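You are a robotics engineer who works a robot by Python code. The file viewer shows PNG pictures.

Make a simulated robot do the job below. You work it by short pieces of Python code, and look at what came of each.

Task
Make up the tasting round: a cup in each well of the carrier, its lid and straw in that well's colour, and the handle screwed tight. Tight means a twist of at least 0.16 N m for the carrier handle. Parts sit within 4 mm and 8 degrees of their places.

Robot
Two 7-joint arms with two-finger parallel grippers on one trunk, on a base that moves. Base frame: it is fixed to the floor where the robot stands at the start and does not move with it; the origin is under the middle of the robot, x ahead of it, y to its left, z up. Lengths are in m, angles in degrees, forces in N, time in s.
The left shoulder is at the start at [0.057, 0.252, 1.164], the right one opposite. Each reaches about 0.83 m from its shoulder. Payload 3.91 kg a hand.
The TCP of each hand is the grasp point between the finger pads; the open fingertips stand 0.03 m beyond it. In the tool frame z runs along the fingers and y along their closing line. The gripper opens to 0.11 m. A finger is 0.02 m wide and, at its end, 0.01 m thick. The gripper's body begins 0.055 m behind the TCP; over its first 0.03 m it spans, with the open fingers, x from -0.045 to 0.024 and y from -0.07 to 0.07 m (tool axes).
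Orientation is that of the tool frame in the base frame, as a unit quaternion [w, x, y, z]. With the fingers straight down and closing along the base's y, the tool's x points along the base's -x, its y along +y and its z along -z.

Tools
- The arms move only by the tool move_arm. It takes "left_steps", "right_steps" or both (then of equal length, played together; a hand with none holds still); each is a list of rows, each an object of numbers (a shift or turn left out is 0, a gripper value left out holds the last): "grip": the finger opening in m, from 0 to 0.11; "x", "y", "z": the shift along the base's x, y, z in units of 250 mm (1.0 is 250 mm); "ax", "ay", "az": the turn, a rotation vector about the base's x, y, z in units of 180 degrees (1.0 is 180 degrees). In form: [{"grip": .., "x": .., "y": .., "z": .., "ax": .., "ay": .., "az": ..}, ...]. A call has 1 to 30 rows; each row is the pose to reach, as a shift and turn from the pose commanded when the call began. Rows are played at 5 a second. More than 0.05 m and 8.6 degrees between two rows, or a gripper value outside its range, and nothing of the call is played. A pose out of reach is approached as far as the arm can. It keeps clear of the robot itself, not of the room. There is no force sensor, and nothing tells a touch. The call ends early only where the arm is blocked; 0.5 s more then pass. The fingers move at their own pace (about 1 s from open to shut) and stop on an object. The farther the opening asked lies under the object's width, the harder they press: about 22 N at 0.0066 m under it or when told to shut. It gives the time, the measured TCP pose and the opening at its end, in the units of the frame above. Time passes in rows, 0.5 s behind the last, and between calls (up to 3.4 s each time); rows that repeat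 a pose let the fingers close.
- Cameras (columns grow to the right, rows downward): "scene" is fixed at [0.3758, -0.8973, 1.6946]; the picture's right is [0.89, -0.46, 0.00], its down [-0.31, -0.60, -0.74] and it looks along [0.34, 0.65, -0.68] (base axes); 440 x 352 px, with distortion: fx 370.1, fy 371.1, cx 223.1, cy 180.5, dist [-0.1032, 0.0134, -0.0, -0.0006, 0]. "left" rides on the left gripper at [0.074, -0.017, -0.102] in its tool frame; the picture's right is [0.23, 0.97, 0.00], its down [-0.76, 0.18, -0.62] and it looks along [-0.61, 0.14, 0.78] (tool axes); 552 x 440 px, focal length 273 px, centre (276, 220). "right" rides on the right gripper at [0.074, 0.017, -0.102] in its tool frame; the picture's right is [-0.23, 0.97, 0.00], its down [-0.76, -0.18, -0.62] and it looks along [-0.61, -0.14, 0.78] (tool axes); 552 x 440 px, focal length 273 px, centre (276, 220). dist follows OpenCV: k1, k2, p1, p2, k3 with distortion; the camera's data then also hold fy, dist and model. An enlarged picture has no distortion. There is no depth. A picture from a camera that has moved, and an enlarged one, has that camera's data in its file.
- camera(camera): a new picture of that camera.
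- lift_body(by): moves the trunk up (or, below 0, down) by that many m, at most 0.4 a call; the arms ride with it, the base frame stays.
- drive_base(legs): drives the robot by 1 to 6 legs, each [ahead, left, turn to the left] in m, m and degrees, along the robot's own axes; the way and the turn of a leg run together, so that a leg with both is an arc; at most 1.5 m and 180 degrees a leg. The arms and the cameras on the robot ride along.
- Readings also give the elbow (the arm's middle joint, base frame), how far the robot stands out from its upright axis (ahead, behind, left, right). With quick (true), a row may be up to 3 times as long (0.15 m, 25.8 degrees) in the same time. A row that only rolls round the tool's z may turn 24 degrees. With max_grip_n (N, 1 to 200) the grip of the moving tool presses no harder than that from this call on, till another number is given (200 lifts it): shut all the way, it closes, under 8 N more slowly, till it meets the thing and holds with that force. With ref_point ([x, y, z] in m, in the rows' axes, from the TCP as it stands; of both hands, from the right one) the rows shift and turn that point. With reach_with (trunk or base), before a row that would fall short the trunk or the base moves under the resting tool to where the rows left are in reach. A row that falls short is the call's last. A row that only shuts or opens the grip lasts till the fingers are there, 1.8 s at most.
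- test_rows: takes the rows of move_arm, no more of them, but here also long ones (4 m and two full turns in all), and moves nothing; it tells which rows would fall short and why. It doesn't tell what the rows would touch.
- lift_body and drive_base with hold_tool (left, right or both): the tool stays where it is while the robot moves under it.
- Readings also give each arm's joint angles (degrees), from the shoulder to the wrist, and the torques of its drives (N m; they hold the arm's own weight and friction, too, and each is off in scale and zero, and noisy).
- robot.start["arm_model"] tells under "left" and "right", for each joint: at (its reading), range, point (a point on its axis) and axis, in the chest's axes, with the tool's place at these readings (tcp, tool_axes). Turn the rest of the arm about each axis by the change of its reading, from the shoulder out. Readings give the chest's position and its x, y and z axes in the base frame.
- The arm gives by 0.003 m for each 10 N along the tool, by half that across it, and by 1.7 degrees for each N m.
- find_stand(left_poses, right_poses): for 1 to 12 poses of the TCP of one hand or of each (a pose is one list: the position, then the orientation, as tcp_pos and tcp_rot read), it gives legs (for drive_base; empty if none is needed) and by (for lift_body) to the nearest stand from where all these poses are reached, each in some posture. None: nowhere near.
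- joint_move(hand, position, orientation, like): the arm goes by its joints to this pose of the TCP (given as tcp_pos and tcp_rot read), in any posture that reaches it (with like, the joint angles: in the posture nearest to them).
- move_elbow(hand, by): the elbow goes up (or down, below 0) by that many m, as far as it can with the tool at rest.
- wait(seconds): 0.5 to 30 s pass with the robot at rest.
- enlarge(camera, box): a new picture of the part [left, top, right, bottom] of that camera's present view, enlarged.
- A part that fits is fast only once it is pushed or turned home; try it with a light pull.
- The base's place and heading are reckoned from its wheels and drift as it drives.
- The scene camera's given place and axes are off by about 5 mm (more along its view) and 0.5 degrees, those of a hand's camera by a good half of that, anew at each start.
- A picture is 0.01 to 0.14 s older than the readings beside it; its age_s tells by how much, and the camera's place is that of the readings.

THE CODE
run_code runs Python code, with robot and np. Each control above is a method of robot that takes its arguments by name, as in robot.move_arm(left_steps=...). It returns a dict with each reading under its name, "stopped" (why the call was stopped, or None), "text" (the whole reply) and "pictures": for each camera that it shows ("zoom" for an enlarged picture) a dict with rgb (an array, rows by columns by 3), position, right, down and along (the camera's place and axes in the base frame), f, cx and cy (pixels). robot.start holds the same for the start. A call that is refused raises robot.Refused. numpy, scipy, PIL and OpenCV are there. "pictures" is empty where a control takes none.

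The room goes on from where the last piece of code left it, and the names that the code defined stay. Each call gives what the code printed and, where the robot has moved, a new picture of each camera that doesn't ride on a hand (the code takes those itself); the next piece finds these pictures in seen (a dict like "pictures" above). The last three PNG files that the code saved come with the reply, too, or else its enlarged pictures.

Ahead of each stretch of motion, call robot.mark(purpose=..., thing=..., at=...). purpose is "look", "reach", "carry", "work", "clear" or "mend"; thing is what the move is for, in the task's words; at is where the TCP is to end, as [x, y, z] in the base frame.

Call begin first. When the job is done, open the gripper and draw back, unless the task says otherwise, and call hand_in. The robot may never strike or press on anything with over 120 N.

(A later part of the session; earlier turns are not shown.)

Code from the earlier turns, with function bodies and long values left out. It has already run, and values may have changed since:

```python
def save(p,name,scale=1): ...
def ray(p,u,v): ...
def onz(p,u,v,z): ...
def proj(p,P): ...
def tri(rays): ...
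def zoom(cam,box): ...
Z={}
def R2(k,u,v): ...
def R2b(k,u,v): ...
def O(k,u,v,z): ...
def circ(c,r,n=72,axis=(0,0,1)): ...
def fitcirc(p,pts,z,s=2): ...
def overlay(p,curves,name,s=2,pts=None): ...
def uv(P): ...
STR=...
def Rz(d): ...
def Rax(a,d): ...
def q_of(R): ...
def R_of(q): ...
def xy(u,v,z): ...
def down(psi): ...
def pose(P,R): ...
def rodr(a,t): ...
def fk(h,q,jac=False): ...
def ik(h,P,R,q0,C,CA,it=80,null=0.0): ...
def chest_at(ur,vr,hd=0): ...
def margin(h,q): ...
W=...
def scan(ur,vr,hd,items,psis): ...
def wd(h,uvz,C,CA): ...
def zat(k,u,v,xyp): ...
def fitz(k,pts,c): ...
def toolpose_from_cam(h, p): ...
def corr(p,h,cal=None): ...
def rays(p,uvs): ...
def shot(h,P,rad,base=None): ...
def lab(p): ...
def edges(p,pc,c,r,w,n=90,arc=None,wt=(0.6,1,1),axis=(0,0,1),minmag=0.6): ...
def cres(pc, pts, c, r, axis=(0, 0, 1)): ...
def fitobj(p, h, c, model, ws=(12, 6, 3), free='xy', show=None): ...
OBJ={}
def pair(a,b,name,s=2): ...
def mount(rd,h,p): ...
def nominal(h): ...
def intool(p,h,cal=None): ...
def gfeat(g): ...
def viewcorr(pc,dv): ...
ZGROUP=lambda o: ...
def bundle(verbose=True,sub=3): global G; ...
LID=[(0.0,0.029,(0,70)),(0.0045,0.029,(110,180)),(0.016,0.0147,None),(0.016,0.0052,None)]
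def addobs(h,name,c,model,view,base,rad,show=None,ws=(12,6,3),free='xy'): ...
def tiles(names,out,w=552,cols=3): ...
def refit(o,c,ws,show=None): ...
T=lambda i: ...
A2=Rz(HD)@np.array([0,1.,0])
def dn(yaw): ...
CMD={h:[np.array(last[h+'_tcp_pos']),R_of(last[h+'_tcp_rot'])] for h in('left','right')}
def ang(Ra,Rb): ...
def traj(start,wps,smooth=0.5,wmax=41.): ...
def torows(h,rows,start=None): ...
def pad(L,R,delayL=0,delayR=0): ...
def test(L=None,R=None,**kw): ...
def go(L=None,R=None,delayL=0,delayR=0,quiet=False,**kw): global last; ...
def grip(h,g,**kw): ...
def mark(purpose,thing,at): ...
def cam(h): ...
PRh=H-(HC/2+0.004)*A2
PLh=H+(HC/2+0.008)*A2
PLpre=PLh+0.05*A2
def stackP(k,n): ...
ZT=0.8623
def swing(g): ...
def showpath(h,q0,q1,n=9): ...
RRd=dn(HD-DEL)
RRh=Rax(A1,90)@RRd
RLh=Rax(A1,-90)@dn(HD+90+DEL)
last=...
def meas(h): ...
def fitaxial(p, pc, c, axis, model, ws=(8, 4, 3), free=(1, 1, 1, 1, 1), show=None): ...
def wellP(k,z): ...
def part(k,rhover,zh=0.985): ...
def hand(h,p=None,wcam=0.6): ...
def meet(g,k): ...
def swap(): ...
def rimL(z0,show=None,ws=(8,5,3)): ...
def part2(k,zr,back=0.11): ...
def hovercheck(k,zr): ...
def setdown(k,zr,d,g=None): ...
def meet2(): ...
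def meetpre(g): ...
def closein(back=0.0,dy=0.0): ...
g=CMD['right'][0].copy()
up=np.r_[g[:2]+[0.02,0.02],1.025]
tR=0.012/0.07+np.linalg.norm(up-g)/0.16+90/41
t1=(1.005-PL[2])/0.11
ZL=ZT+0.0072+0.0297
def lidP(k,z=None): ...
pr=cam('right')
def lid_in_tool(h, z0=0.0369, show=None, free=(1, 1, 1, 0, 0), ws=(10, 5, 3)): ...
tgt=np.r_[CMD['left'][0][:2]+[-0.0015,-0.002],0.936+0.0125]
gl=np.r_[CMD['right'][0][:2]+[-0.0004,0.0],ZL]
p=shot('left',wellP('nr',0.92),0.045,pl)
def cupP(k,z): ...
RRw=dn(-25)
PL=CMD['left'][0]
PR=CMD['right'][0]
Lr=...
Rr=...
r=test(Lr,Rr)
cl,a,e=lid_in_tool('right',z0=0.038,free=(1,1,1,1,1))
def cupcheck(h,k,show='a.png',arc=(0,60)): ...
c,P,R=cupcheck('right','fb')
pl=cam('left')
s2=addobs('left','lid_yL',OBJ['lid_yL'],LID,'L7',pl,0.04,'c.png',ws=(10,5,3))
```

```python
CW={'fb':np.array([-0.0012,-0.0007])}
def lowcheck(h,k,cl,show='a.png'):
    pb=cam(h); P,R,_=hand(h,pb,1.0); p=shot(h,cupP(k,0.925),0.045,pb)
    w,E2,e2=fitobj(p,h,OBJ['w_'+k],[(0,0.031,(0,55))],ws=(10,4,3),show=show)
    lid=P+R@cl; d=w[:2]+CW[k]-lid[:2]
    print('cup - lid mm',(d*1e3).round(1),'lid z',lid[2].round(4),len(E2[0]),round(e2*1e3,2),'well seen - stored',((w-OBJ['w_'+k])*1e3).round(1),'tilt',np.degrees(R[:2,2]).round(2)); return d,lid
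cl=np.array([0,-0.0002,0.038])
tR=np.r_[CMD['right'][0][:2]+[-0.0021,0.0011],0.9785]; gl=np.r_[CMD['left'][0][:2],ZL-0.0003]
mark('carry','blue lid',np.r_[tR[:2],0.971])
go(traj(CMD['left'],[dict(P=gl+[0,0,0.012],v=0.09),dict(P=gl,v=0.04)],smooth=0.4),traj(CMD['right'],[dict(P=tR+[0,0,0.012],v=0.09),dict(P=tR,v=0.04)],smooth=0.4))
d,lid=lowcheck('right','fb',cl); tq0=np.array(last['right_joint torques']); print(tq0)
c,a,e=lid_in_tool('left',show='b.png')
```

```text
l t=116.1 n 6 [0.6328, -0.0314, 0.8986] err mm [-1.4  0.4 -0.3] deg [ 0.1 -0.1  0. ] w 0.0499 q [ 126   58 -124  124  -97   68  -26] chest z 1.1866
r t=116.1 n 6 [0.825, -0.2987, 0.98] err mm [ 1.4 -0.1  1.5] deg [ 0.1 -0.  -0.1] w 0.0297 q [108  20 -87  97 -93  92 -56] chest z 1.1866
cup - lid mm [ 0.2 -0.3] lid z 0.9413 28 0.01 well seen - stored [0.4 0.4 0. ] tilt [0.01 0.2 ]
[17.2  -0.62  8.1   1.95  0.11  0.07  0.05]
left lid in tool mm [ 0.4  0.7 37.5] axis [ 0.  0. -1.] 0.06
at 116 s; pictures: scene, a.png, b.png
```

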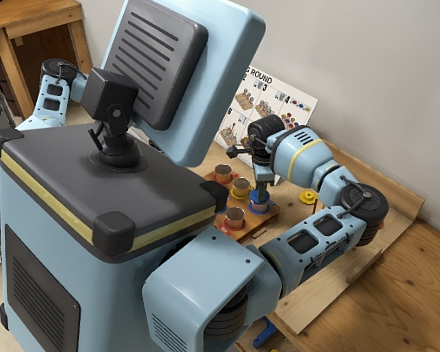

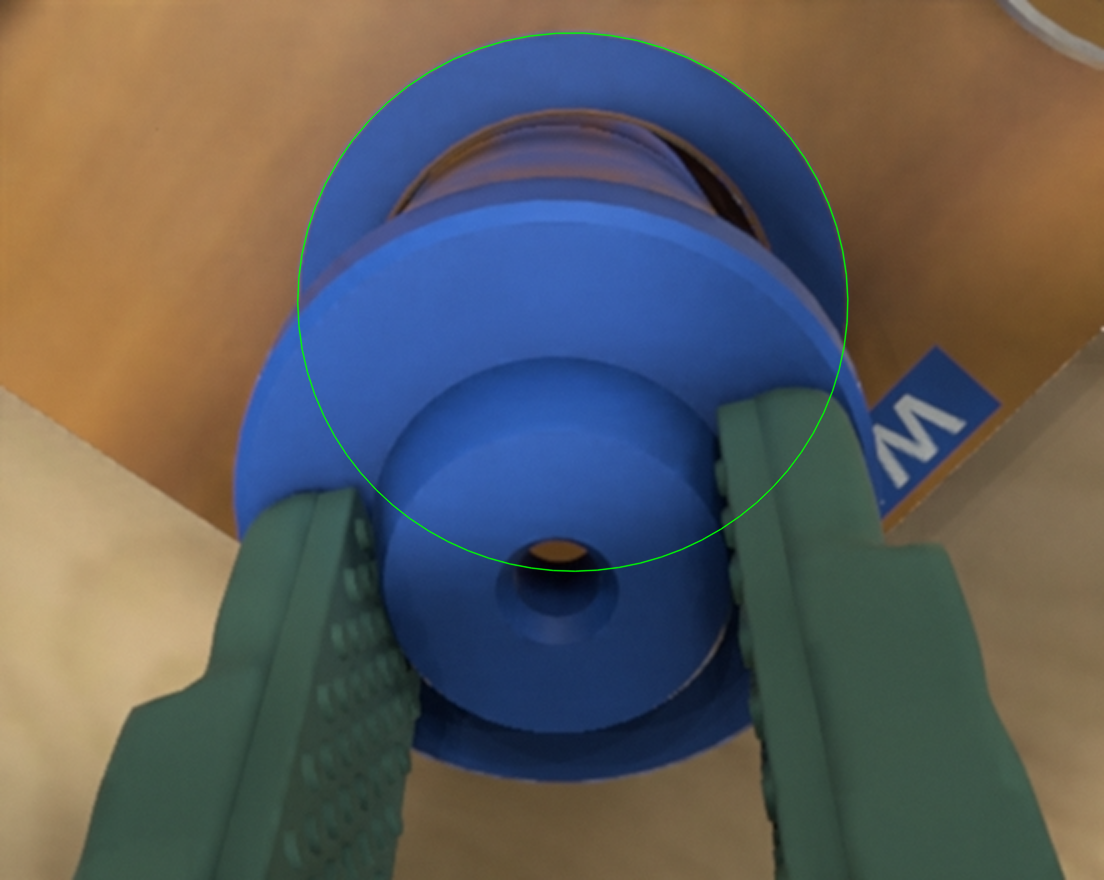

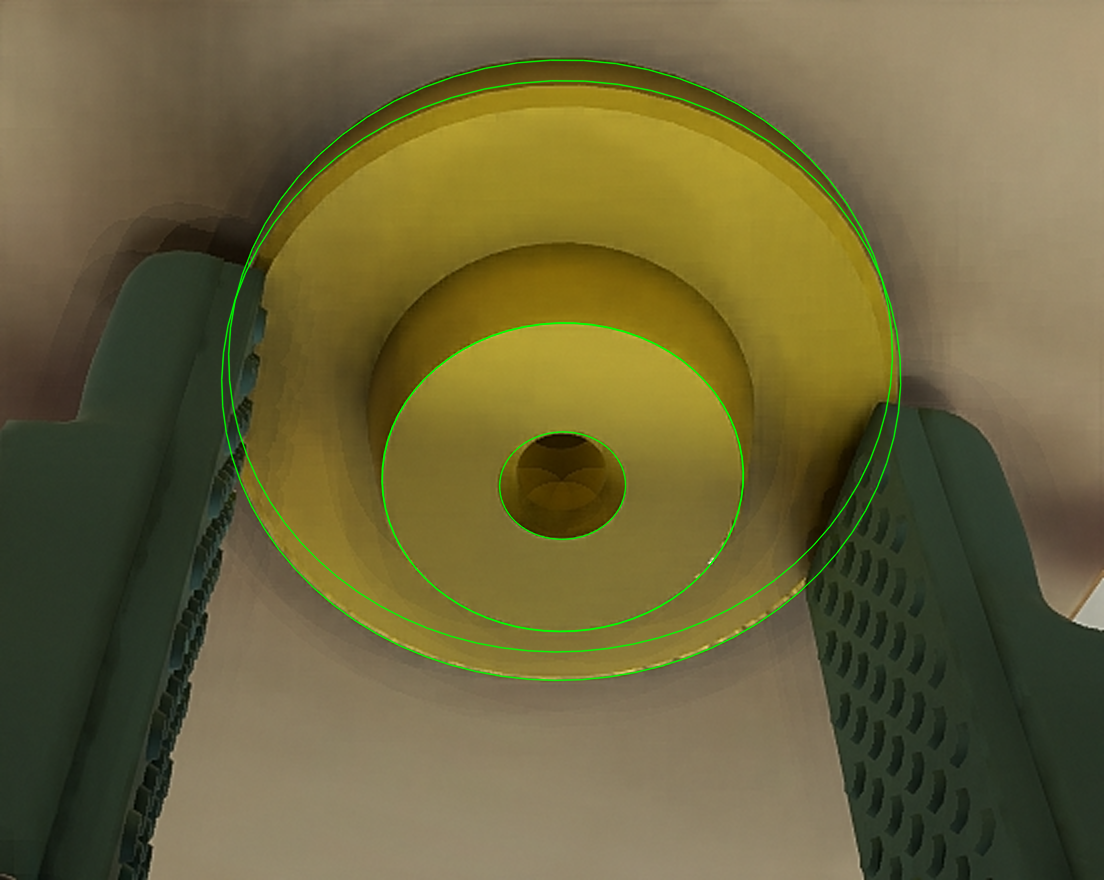

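```python
def force(h,tq0):
    C=np.array(last['chest position']);CA=np.array(last['chest axes']).T
    _,_,J,_=fk(h,np.array(last[h+'_joint angles']),True); dt=np.array(last[h+'_joint torques'])-tq0
    Jv=CA@J[:3]; w=1/np.array([0.8,0.8,0.5,0.5,0.1,0.1,0.05])
    return np.linalg.lstsq(Jv.T*w[:,None],dt*w,rcond=None)[0]
def lidstate(h,k,tq0,show='a.png',z0=0.037):
    c,a,e=lid_in_tool(h,z0=z0,free=(1,1,1,1,1),show=show); P,R,_=hand(h,None,1.0); P2=hand(h,None,0.6)[0]
    print('lid at',(P+R@c).round(4),'tcp z cam/avg',P[2].round(4),P2[2].round(4),'give mm',((P2[2]-CMD[h][0][2])*1e3).round(1),'tilt',np.degrees((R@a)[:2]).round(1),'force by torques',force(h,tq0).round(1),'w',last[h+'_width']); return P+R@c
tR=np.r_[CMD['right'][0][:2]+[0.0002,-0.0002],0.966]
mark('work','blue lid',np.r_[tR[:2],0.971])
go([[*CMD['left'],0.0]],traj(CMD['right'],[dict(P=tR,v=0.013)],smooth=0.3),max_grip_n=15)
lidstate('right','fb',tq0); print(last['right_joint torques'])
save(zoom('scene',[232,180,290,226]),'b.png',2)
```

```text
l t=118.4 n 7 [0.6327, -0.0317, 0.8986] err mm [-1.5  0.1 -0.3] deg [0.1 0.1 0. ] w 0.0301 q [ 126   58 -124  124  -97   68  -26] chest z 1.1866
r t=118.4 n 7 [0.824, -0.2981, 0.9679] err mm [0.2 0.7 1.9] deg [ 0.2 -0.2 -0.1] w 0.0297 q [108  20 -88  97 -95  91 -56] chest z 1.1866
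right lid in tool mm [ 0.  -0.2 37.6] axis [-0.002  0.001 -1.   ] 0.07
lid at [ 0.8245 -0.2992  0.9303] tcp z cam/avg 0.968 0.9679 give mm 1.9 tilt [-0.1 -0.2] force by torques [-1.6 -0.4 -4.9] w 0.0297
[15.49, -1.72, 5.96, 2.51, 0.41, 0.11, 0.09]
at 118 s; pictures: scene, a.png, b.png
```

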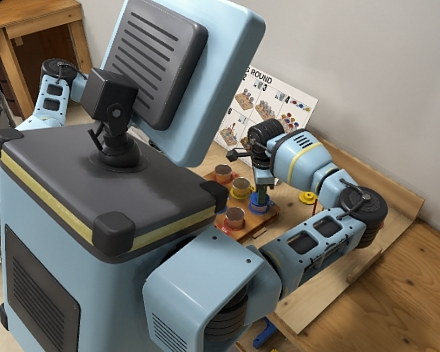

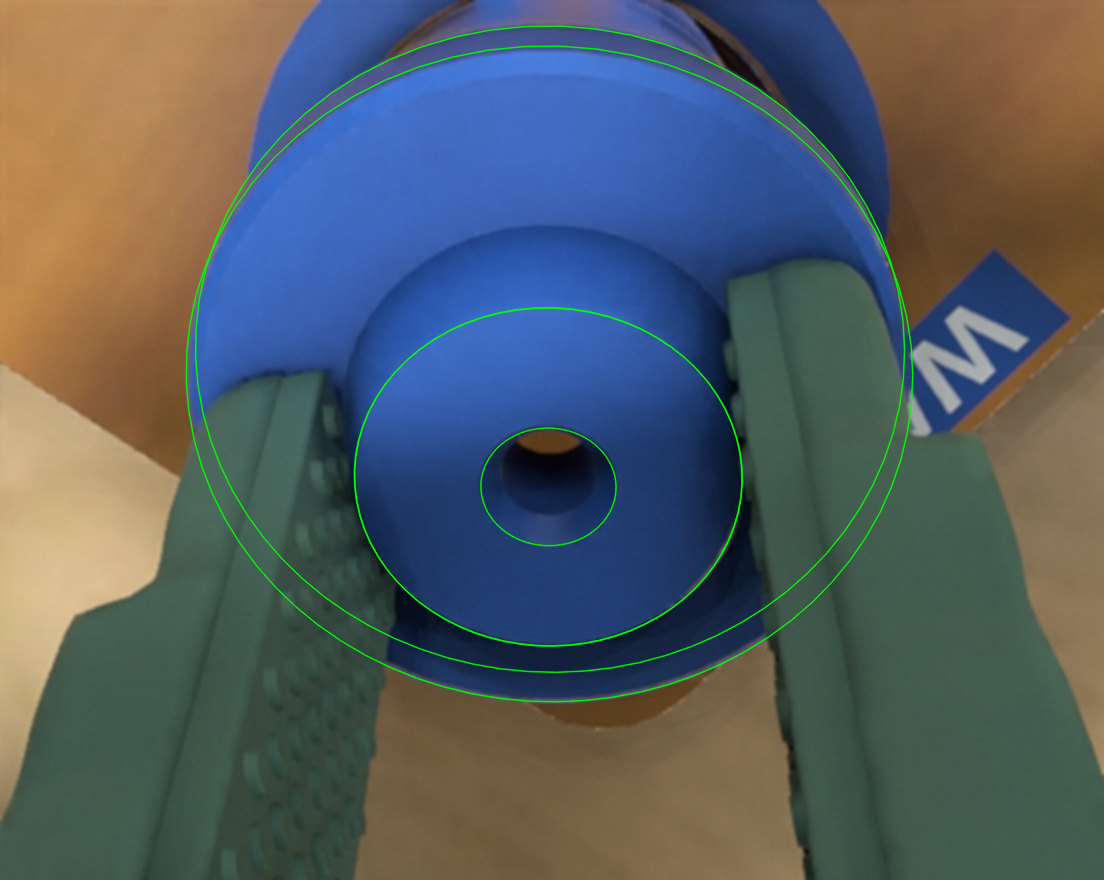

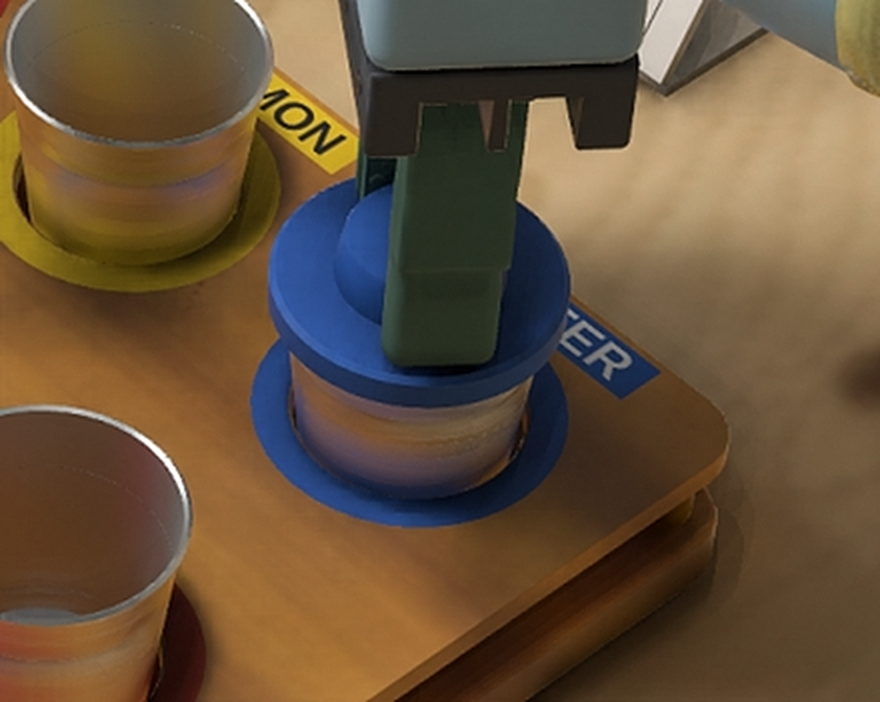

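```python
tR=CMD['right'][0]-[0,0,0.005]
go(R=traj(CMD['right'],[dict(P=tR,v=0.012)],smooth=0.3))
lidstate('right','fb',tq0); print(last['right_joint torques'])
save(zoom('scene',[232,180,290,226]),'b.png',2)
```

```text
r t=119.4 n 4 [0.8241, -0.2976, 0.9674] err mm [0.3 1.2 6.4] deg [ 0.1 -0.1 -0.1] w 0.0297 q [107  20 -88  97 -95  91 -57] chest z 1.1879
right lid in tool mm [-0.1 -0.1 37.4] axis [-0.001 -0.005 -1.   ] 0.07
lid at [ 0.8245 -0.2986  0.9283] tcp z cam/avg 0.9656 0.9663 give mm 5.3 tilt [-0.1 -0.5] force by torques [ -0.9  -0.1 -15. ] w 0.0297
[11.89, -1.25, 2.44, 1.67, 0.29, 0.07, 0.03]
at 119 s; pictures: scene, a.png, b.png
```

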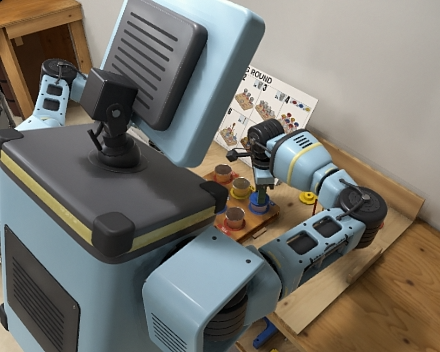

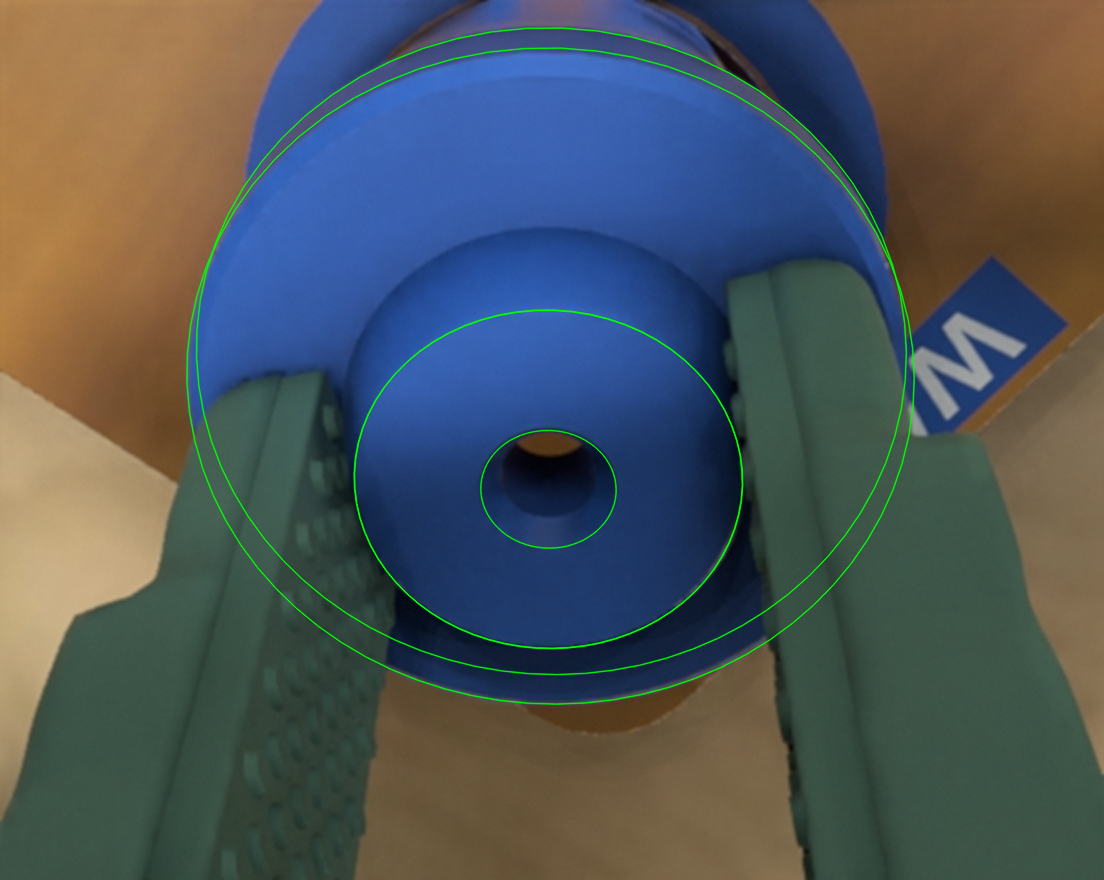

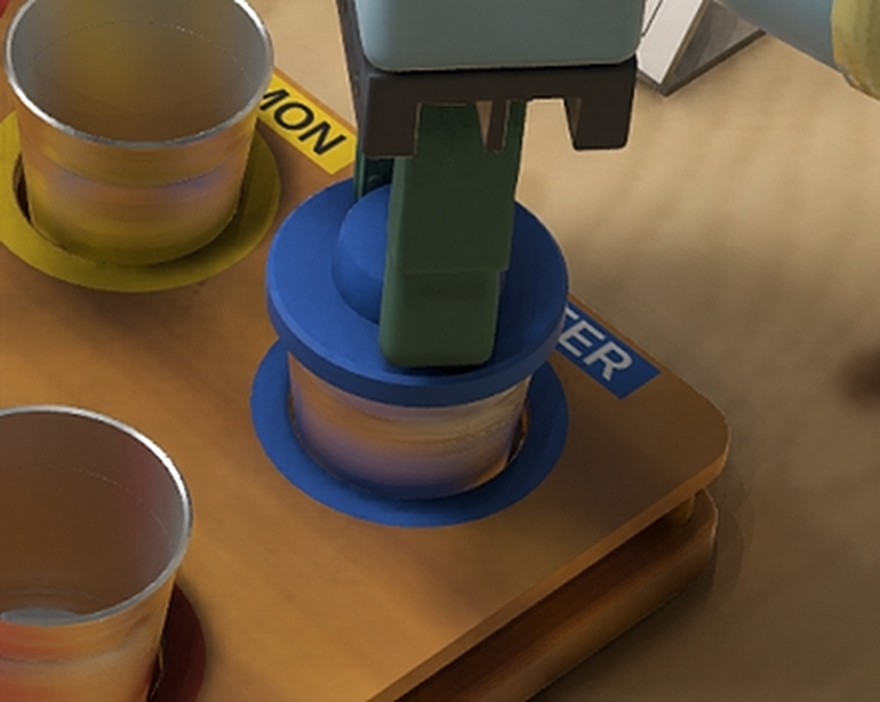

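```python
zA=zoom('scene',[245,195,277,221]); hA=shot('right',cupP('fb',0.91),0.035)
tR=np.r_[CMD['right'][0][:2],0.9715]
mark('work','blue lid',tR)
go(R=traj(CMD['right'],[dict(P=tR,v=0.02)],smooth=0.3))
lidstate('right','fb',tq0,show=T(0)); print(last['right_joint torques'])
zB=zoom('scene',[245,195,277,221]); hB=shot('right',cupP('fb',0.91),0.035)
save(zA,T(1),2); save(zB,T(2),2); save(hA,T(3),2); save(hB,T(4),2); tiles([T(1),T(2),T(3),T(4)],'a.png',w=700,cols=2)
```

```text
r t=120.5 n 4 [0.8238, -0.2996, 0.9712] err mm [-0.  -0.8 -0.3] deg [ 0.   0.1 -0.1] w 0.0297 q [108  20 -87  97 -94  92 -56] chest z 1.1868
right lid in tool mm [-0.  -0.2 37.3] axis [-0.003 -0.    -1.   ] 0.06
lid at [ 0.825  -0.2989  0.9342] tcp z cam/avg 0.9715 0.9714 give mm -0.1 tilt [ 0.2 -0. ] force by torques [-0.2 -0.8  1.5] w 0.0297
[18.09, -0.86, 8.28, 1.71, 0.19, 0.22, -0.01]
at 121 s; pictures: scene, a.png
```

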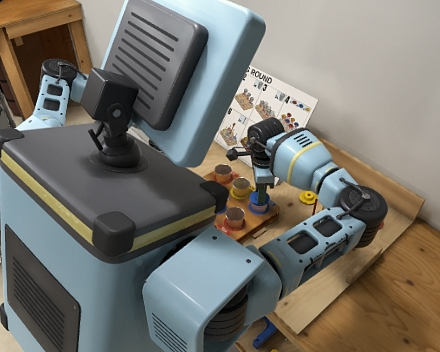

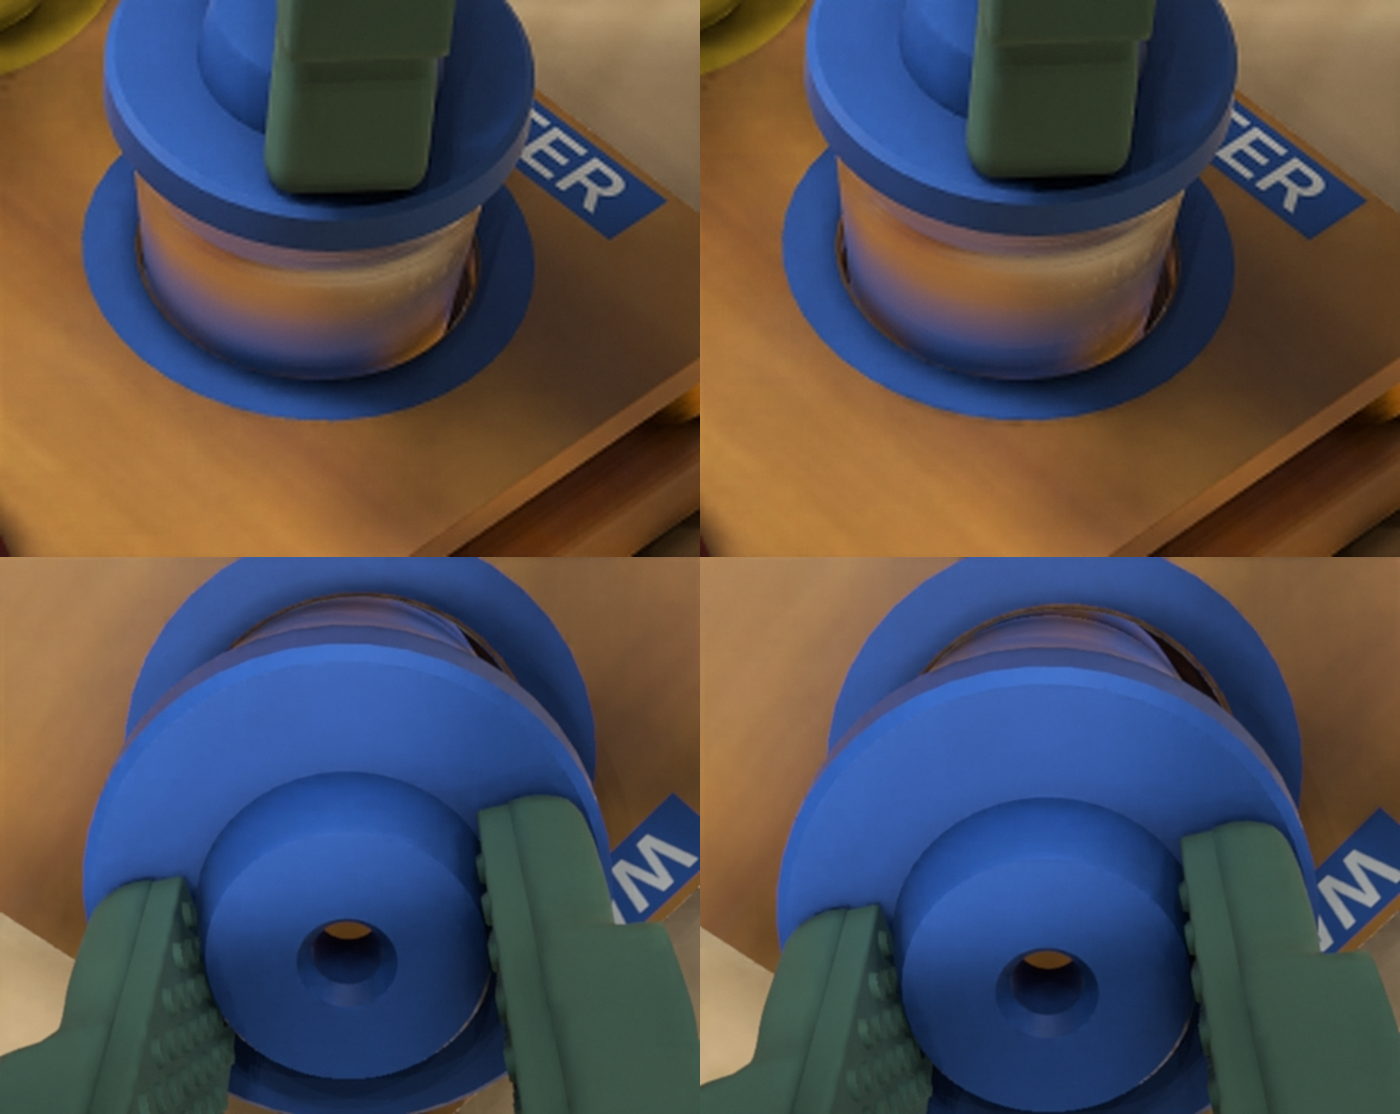

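```python
# scene-frame -> present frame, fitted on lids and wells
src=np.array([O('s_lids',308,516,0.881)[:2],O('s_lids',315,182,0.881)[:2],O('s_str',132,97,0.881)[:2],O('s_str',497,216,0.881)[:2],O('s_str',771,329,0.881)[:2],[0.8556,-0.518]])
dst=np.array([OBJ['lid_'+k][:2] for k in['yL','bL','yR','r1','r2','bR']])
Aff=np.linalg.lstsq(np.c_[src,np.ones(6)],dst,rcond=None)[0]; print(Aff,(np.c_[src,np.ones(6)]@Aff-dst)*1e3)
def s2n(P): return np.r_[np.r_[P[:2],1]@Aff,P[2]-0.0027]
STRAW={}
for k,(a,b) in STR.items():
    A=O('s_str',*a,0.885); o,d=R2b('s_str',*b); t=((A-o)[:2]@d[:2])/(d[:2]@d[:2]); STRAW[k]=s2n(np.r_[A[:2],(o+t*d)[2]]); print(k,STRAW[k],s2n(o+t*d))
CARD=[s2n(xy(*p)) for p in [(0.8634,-0.397,0.865),(0.8635,0.0272,0.865),(1.014,0.0272,1.1264),(1.0107,-0.397,1.1267)]]
pc=corr(Z['L3_han'],'left'); cH,E,e=fitobj(Z['L3_han'],'left',s2n(np.array([0.7974,0.0692,0.865])),[(0.0,0.009,(0,60)),(0.0165,0.009,(0,50))],ws=(15,8,4),show='a.png'); print('handle',cH,s2n(np.array([0.7974,0.0692,0.865])),e)
OBJ['handle']=cH
def boxpts(x,y,z,s=0.008):
    g=[np.linspace(a,b,max(2,int(np.ceil((b-a)/s))+1)) for a,b in(x,y,z)]; P=np.stack(np.meshgrid(*g),-1).reshape(-1,3)
    on=np.zeros(len(P),bool)
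    for i,(a,b) in enumerate((x,y,z)): on|=np.isclose(P[:,i],a)|np.isclose(P[:,i],b)
    return P[on]
def handpts(h,w):
    s=-1 if h=='left' else 1
    L=[boxpts((-0.026,0.026),(-0.07,0.07),(-0.115,-0.055)),boxpts((-0.047,-0.02),(-0.025,0.025),(-0.115,-0.055)),boxpts((0.06,0.1),(s*0.018-0.017,s*0.018+0.017),(-0.135,-0.09))]
    for sg in(-1,1):
        L+=[boxpts((-0.0105,0.0105),sorted((sg*w/2,sg*(w/2+0.011))),(0,0.03),0.004),boxpts((-0.0105,0.0105),sorted((sg*w/2,sg*(w/2+0.016))),(-0.055,0.003),0.005)]
    L+=[circ([0,0,z],0.045 if z>-0.15 else 0.065,24) for z in np.arange(-0.25,-0.11,0.02)]
    return np.vstack(L)
def dcyl(X,c,r,z0,z1):
    dr=np.hypot(X[:,0]-c[0],X[:,1]-c[1])-r; dz=np.maximum(z0-X[:,2],X[:,2]-z1)
    return np.where((dr>0)&(dz>0),np.hypot(dr,dz),np.maximum(dr,dz))
def obstacles():
    Ob={'straw_'+k:(v,0.003,ZT,v[2]) for k,v in STRAW.items()}
    Ob['handle']=(OBJ['handle'],0.016,ZT+0.13,ZT+0.165); Ob['handle_rod']=(OBJ['handle'],0.009,ZT,ZT+0.13)
    for k in W: Ob['cup_'+k]=(OBJ['cup_'+k],0.029,ZT,0.948)
    return Ob
def clearance(h,rows,w=0.05,held=None,skip=()):
    HP=handpts(h,w); 
    if held is not None: HP=np.vstack([HP,held])
    Ob=obstacles(); best={}
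    e1=CARD[1]-CARD[0]; e2=CARD[3]-CARD[0]
    for i,(P,R,_) in enumerate(rows):
        X=P+HP@R.T; ds={k:dcyl(X,*v).min() for k,v in Ob.items() if k not in skip}
        Y=X-CARD[0]; a=np.clip(Y@e1/(e1@e1),0,1); b=np.clip(Y@e2/(e2@e2),0,1); ds['card']=np.linalg.norm(Y-np.outer(a,e1)-np.outer(b,e2),axis=1).min()
        for k,v in ds.items():
            if k not in best or v<best[k][0]: best[k]=(v,i)
    s=sorted(best.items(),key=lambda kv:kv[1][0])[:3]; print(h,'clearance mm',[(k,int(v[0]*1e3),v[1]) for k,v in s]); return s[0][1][0]
for k,h,yaws in [('yR','right',(-70,-55,-40,-25,0)),('r1','right',(-40,-25,-10,5)),('r2','right',(-55,-40,-25,-10)),('bL','left',(60,80,110))]:
    for y in yaws: print(k,y,end=' '); clearance(h,[[lidP(k),dn(y),None],[lidP(k,0.945),dn(y),None]])
```

```text
[[ 1.0002 -0.0159]
 [ 0.0122  0.9995]
 [ 0.0172 -0.0049]] [[-0.0031 -0.0871]
 [-0.0625  0.0608]
 [ 0.1271  0.099 ]
 [ 0.2246 -0.1511]
 [-0.3031  0.0325]
 [ 0.0172  0.0458]]
r1 [ 0.9408 -0.4087  0.9707] [ 0.9384 -0.4061  0.9707]
y1 [ 0.985  -0.399   0.9709] [ 0.9831 -0.3969  0.9709]
y2 [ 0.9522 -0.4628  0.9717] [ 0.9501 -0.4601  0.9717]
b1 [ 0.9961 -0.4531  0.9711] [ 0.9944 -0.4509  0.9711]
r2 [ 0.9635 -0.5167  0.971 ] [ 0.9618 -0.5141  0.971 ]
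b2 [ 1.0081 -0.5072  0.9708] [ 1.0064 -0.5046  0.9708]
handle [0.8155 0.0485 0.8623] [0.8156 0.0516 0.8623] 0.0001092311827568646
yR -70 right clearance mm [('card', 12, 0), ('straw_y1', 30, 0), ('straw_r1', 43, 0)]
yR -55 right clearance mm [('straw_y1', 30, 0), ('card', 34, 0), ('straw_r1', 35, 0)]
yR -40 right clearance mm [('straw_y1', 13, 0), ('straw_r1', 39, 0), ('card', 42, 0)]
yR -25 right clearance mm [('straw_y1', 11, 0), ('card', 34, 0), ('straw_r1', 39, 0)]
yR 0 right clearance mm [('straw_y1', 12, 0), ('card', 37, 0), ('straw_r1', 40, 0)]
r1 -40 right clearance mm [('straw_b1', 8, 0), ('straw_b2', 41, 0), ('straw_y1', 46, 0)]
r1 -25 right clearance mm [('straw_b1', 22, 0), ('straw_y1', 29, 0), ('straw_b2', 40, 0)]
r1 -10 right clearance mm [('straw_y1', 18, 0), ('straw_b2', 37, 0), ('straw_r1', 38, 0)]
r1 5 right clearance mm [('straw_y1', 18, 0), ('straw_r1', 33, 0), ('straw_b1', 37, 0)]
r2 -55 right clearance mm [('straw_b2', 31, 0), ('straw_b1', 68, 0), ('straw_y1', 73, 0)]
r2 -40 right clearance mm [('straw_b2', 42, 0), ('straw_b1', 52, 0), ('straw_y1', 59, 0)]
r2 -25 right clearance mm [('straw_b1', 32, 0), ('straw_y1', 55, 0), ('straw_b2', 60, 0)]
r2 -10 right clearance mm [('straw_b1', 27, 0), ('straw_b2', 39, 0), ('straw_y1', 53, 0)]
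bL 60 left clearance mm [('handle', 51, 0), ('handle_rod', 58, 0), ('cup_ny', 141, 0)]
bL 80 left clearance mm [('handle', 47, 0), ('handle_rod', 54, 0), ('card', 137, 0)]
bL 110 left clearance mm [('handle', 45, 0), ('handle_rod', 52, 0), ('card', 138, 0)]
at 121 s; pictures: a.png
```

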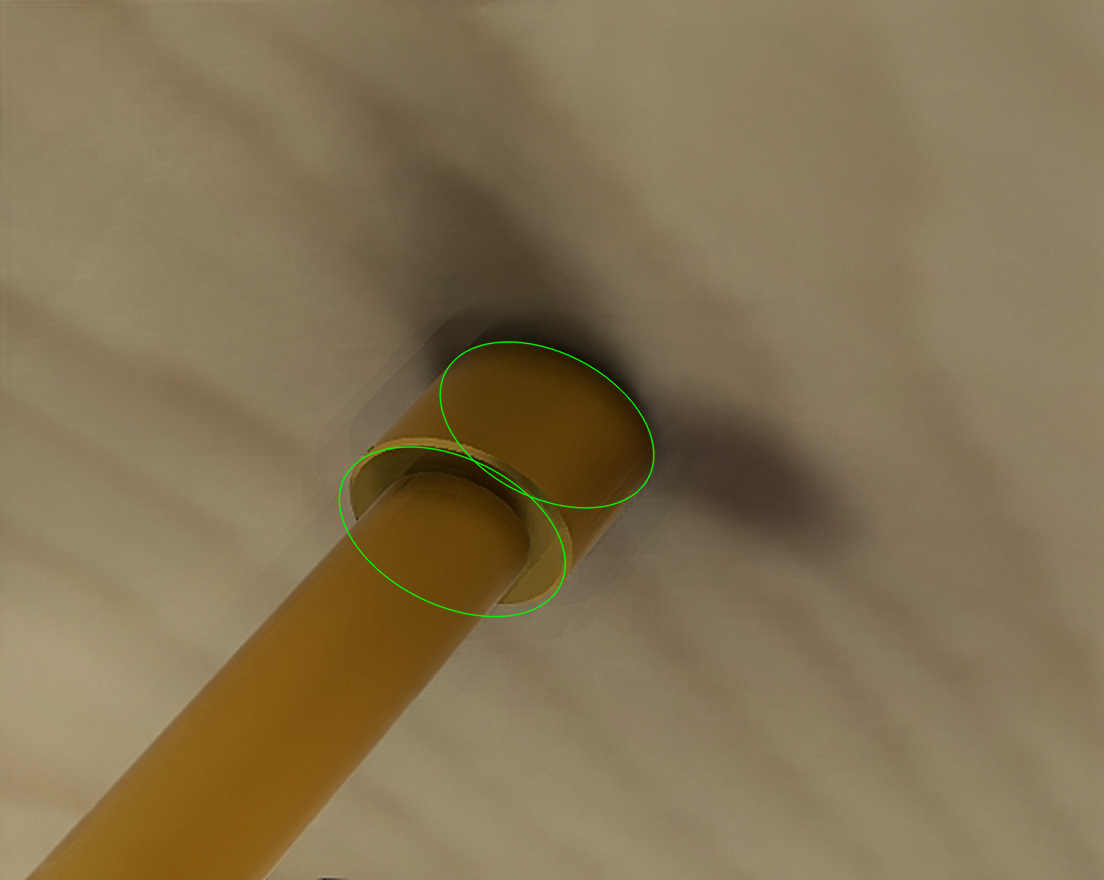

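```python
LIDHELD=np.vstack([circ([0,0,0.038],0.029,24),circ([0,0,0.032],0.029,24)])
mark('carry','blue lid',np.r_[CMD['right'][0][:2],0.967])
go(R=traj(CMD['right'],[dict(P=np.r_[CMD['right'][0][:2],0.9655],v=0.015)],smooth=0.3))
mark('clear','blue lid',np.r_[CMD['right'][0][:2],1.01]); grip('right',0.05)
def lidon(h,k,show='c.png'):
    pb=cam(h); P,R,_=hand(h,pb,1.0); p=shot(h,cupP(k,0.935),0.042,pb); pc=corr(p,h)
    M=[(0.0,0.029,(0,50)),(0.0045,0.029,(135,180)),(0.016,0.0146,None),(0.016,0.0051,None)]
    c,a,e=fitaxial(p,pc,cupP(k,0.9305),[0,0,1],M,ws=(12,5,3),show=show)
    w,E2,e2=fitobj(p,h,OBJ['w_'+k],[(0,0.031,(0,50))],ws=(10,4,3))
    print(k,'lid',c.round(4),'tilt',np.degrees(a[:2]).round(1),'lid - well mm',((c-w)*1e3).round(1),round(e*1e3,2)); OBJ['top_'+k]=c+0.016*a; return c,a
lidon('right','fb')
PL=CMD['left'][0]; PR=CMD['right'][0]
Rr=traj(CMD['right'],[dict(P=np.r_[PR[:2],1.01],v=0.11),dict(P=lidP('yR',1.02),R=dn(-55),v=0.2),dict(P=lidP('yR',0.945),v=0.12)])
Lr=traj(CMD['left'],[dict(P=PL+[0,0,0.015],v=0.06),dict(P=np.r_[PL[:2]+[0.008,-0.015],1.015],v=0.15),dict(P=cupP('ny',1.02),R=dn(120),v=0.15)])
clearance('right',Rr,skip=['cup_fb']); clearance('left',Lr,0.03,LIDHELD)
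r=test(Lr,Rr); assert 'every row' in r['text']
mark('carry','yellow lid',cupP('ny',0.968)); go(Lr,Rr)
clL,a,e=lid_in_tool('left',z0=0.0375,free=(1,1,1,1,1))
c,P,R=cupcheck('left','ny')
pr=cam('right'); s2=addobs('right','lid_yR',OBJ['lid_yR'],LID,'R8',pr,0.04,'b.png',ws=(10,5,3)); print(s2-hand('right',pr,1.0)[0])
```

```text
r t=121.5 n 4 [0.8238, -0.2997, 0.9676] err mm [-0.  -0.9  2.1] deg [ 0.   0.  -0.1] w 0.0297 q [108  20 -88  97 -95  91 -56] chest z 1.187
r t=122.0 n 1 [0.8233, -0.2997, 0.9675] err mm [-0.5 -0.9  2. ] deg [ 0.1 -0.2 -0.1] w 0.0495 q [108  20 -88  97 -95  91 -56] chest z 1.1869
fb lid [ 0.8248 -0.2999  0.9298] tilt [-0.3 -0.2] lid - well mm [-1.1 -0.9 32. ] 0.05
right clearance mm [('cup_fy', 19, 0), ('cup_nr', 38, 0), ('straw_y1', 42, 11)]
left clearance mm [('cup_ny', 32, 8), ('cup_nb', 41, 11), ('cup_fr', 49, 11)]
12 rows; every row is in reach
l t=124.8 n 12 [0.6999, -0.159, 1.019] err mm [ 0.3  0.2 -1. ] deg [ 0.2 -0.1 -0. ] w 0.0301 q [ 136   34 -112  119  -77   74   -3] chest z 1.1881
r t=124.8 n 12 [1.0017, -0.3147, 0.9461] err mm [-0.6 -0.9  1.1] deg [-0.4 -0.2 -0. ] w 0.05 q [107  14 -88  55 -95  88 -63] chest z 1.1881
left lid in tool mm [ 0.6  0.1 37.3] axis [-0.009  0.005 -1.   ] 0.07
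cup seen - stored [0.2 0.2 0. ] 30 0.06 well seen - stored [1.  1.1 0. ] 30 cup - tcp [ -2.   -0.8 -83.5] cup - well [ 1.  -2.3 38.7] tilt [0.06 0.21]
right lid_yR [ 1.0017 -0.3139  0.8622] [34, 35, 90, 86] 0.16
[-0.0003  0.0003 -0.0834]
at 125 s; pictures: scene, c.png, a.png, b.png
```

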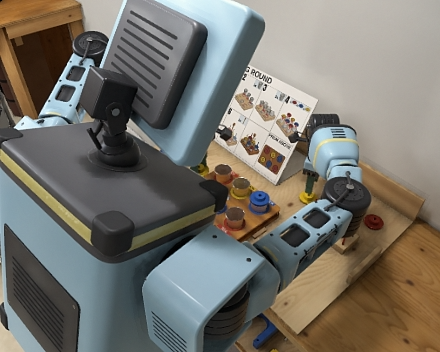

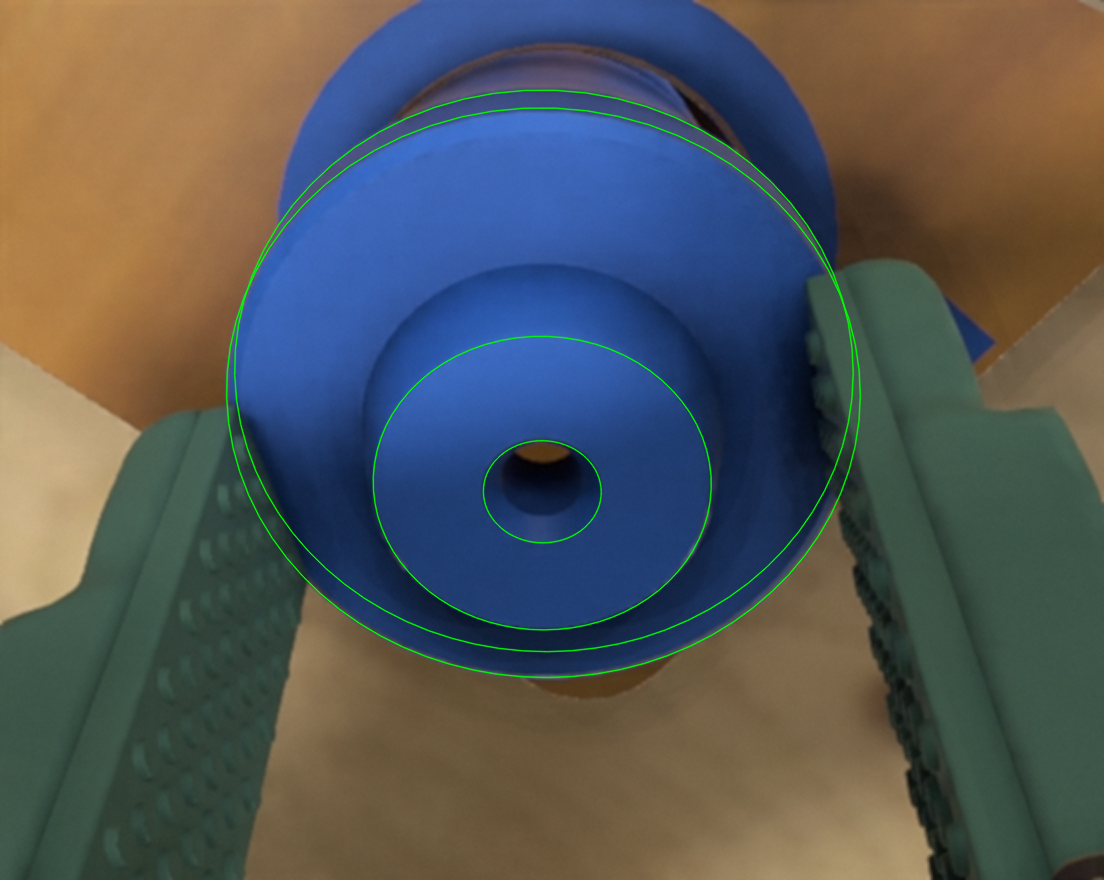

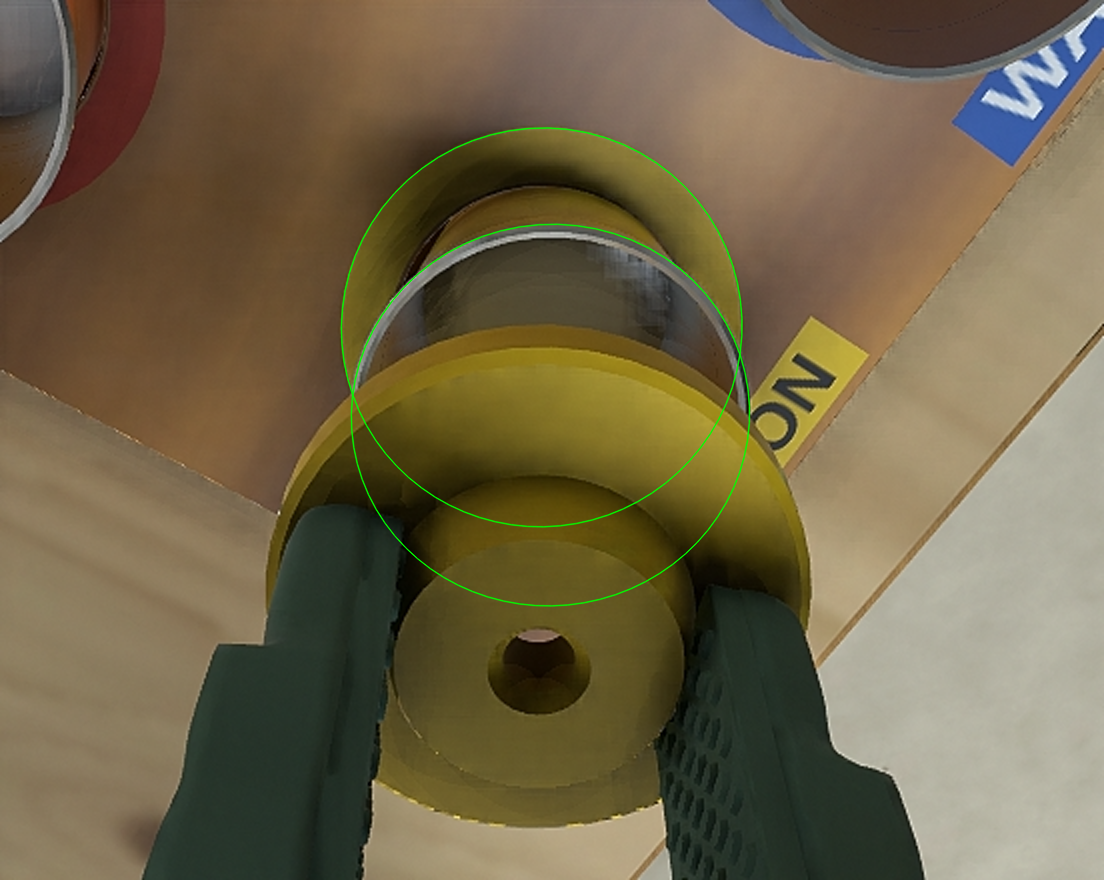

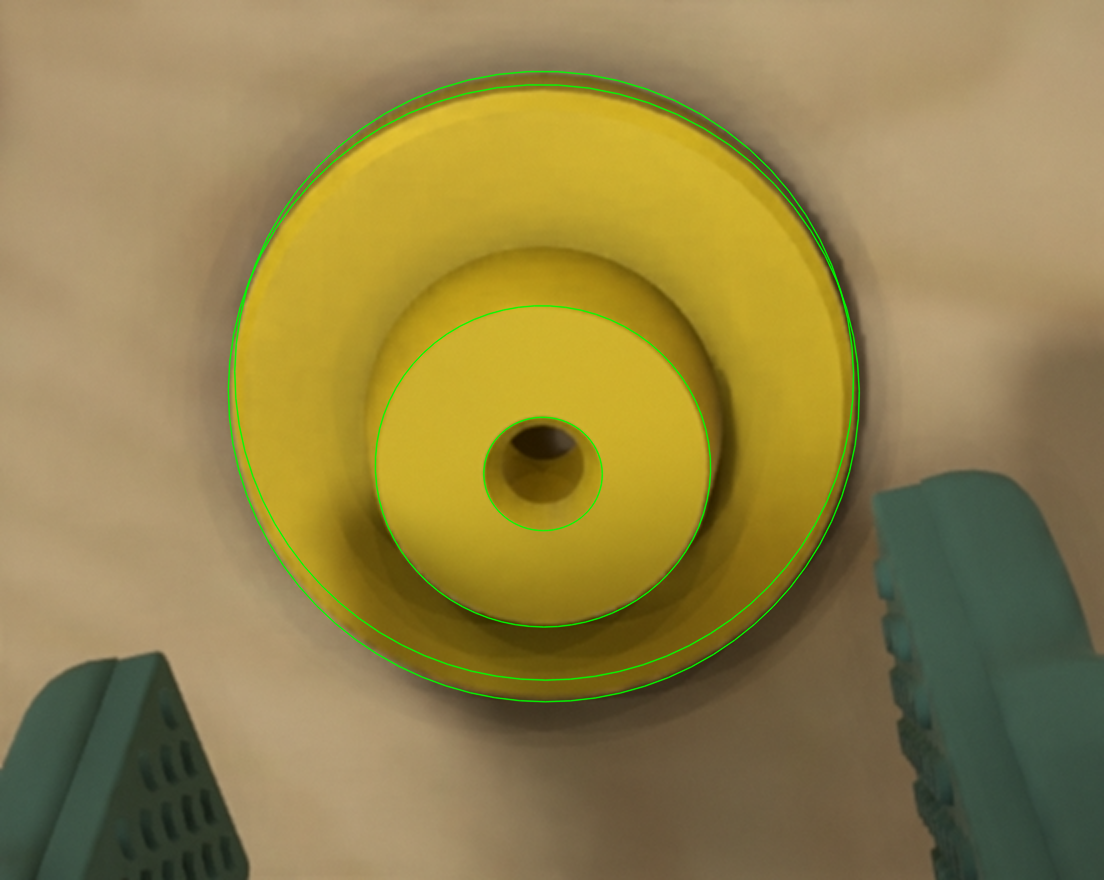

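```python
def cupcheck(h,k,show='a.png',arc=(0,60)):
    pb=cam(h); P,R,_=hand(h,pb,1.0); p=shot(h,cupP(k,0.94),0.055,pb)
    c,E,e=fitobj(p,h,cupP(k,0.935),[(0,0.0267,arc)],ws=(8,4,3))
    w,E2,e2=fitobj(p,h,OBJ['w_'+k],[(0,0.031,(0,60))],ws=(8,4,3))
    overlay(corr(p,h),[circ(c,0.0267),circ(w,0.031)],show); CW[k]=(c-w)[:2]
    print('cup fit',len(E[0]),round(e*1e3,2),'well seen - stored',((w-OBJ['w_'+k])*1e3).round(1),len(E2[0]),'cup - tcp',((c-P)*1e3).round(1),'cup - well',((c-w)*1e3).round(1),'tilt',np.degrees(R[:2,2]).round(2))
    return c,P,R
NAME={'y':'yellow lid','b':'blue lid','r':'red lid'}
def two(h,A,B): return (A,B) if h=='left' else (B,A)
def place_lid(h,k,cl,pick=None):
    o='right' if h=='left' else 'left'
    c,P,R=cupcheck(h,k,T(0)); d=c[:2]-(P+R@cl)[:2]; assert np.linalg.norm(d)<0.005
    t=np.r_[CMD[h][0][:2]+d,0.940+cl[2]]
    A=traj(CMD[h],[dict(P=t+[0,0,0.012],v=0.09),dict(P=t,v=0.04)],smooth=0.4); B=None
    if pick is not None: B=traj(CMD[o],[dict(P=pick+[0,0,0.012],v=0.09),dict(P=pick,v=0.04)],smooth=0.4)
    mark('carry',NAME[k[1]],np.r_[t[:2],0.968]); go(*two(h,A,B))
    d,lid=lowcheck(h,k,cl,T(1)); tq0=np.array(last[h+'_joint torques']); assert np.linalg.norm(d)<0.0025
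    if pick is not None:
        c,a,e=lid_in_tool(o,show=T(2)); assert np.linalg.norm(c[:2])<0.003 and e<0.0004 and 0.0355<c[2]<0.0392
        B=[[*CMD[o],0.0]]
    t=CMD[h][0]+np.r_[d*0.8,0.930-lid[2]-0.006]
    A=traj(CMD[h],[dict(P=np.r_[t[:2],CMD[h][0][2]-0.003],t=0.2),dict(P=t,v=0.018),dict(t=0.1)],smooth=0.3)
    mark('work',NAME[k[1]],np.r_[t[:2],0.968]); go(*two(h,A,B),max_grip_n=15)
    L=lidstate(h,k,tq0,show=T(3),z0=cl[2]-0.0005); OBJ['top_'+k]=np.r_[L[:2],0.946]
    tiles([T(0),T(1),T(2),T(3)] if pick is not None else [T(0),T(1),T(3)],'a.png',w=552,cols=2)
place_lid('left','ny',np.array([0.0004,0.0001,0.0375]),pick=np.r_[CMD['right'][0][:2]+[-0.0002,0.0002],ZL-0.0005])
```

```text
cup fit 30 0.06 well seen - stored [1.  1.1 0. ] 30 cup - tcp [ -2.5  -0.3 -85. ] cup - well [ 0.6 -1.8 37.2] tilt [0.06 0.21]
l t=126.5 n 6 [0.6957, -0.1586, 0.9759] err mm [-1.3  0.7 -1.6] deg [ 0.2 -0.1 -0.1] w 0.0301 q [ 131   34 -114  120  -83   71    0] chest z 1.1881
r t=126.5 n 6 [1.0027, -0.3125, 0.8985] err mm [ 0.6  1.1 -0.2] deg [-0.4 -0.2 -0. ] w 0.05 q [103  12 -89  52 -97  84 -64] chest z 1.1881
cup - lid mm [ 1.5 -0.3] lid z 0.9383 27 0.03 well seen - stored [-0.3 -0.1  0. ] tilt [0.09 0.09]
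right lid in tool mm [-1.1 -0.6 37.7] axis [ 0.  0. -1.] 0.05
l t=128.1 n 6 [0.6977, -0.1584, 0.9685] err mm [-0.5  1.1  5.3] deg [ 0.4 -0.1 -0. ] w 0.0301 q [ 130   34 -115  119  -84   70    0] chest z 1.1894
r t=128.1 n 6 [1.0016, -0.3125, 0.8997] err mm [-0.5  1.1  1. ] deg [-0.2 -0.2 -0. ] w 0.0297 q [102  12 -89  52 -97  84 -64] chest z 1.1894
left lid in tool mm [ 0.4  0.2 37.3] axis [ 0.    -0.001 -1.   ] 0.05
lid at [ 0.6979 -0.1599  0.9322] tcp z cam/avg 0.9695 0.9691 give mm 5.9 tilt [ 0.1 -0.4] force by torques [  2.7  -2.6 -12.8] w 0.0301
at 128 s; pictures: scene, a.png
```

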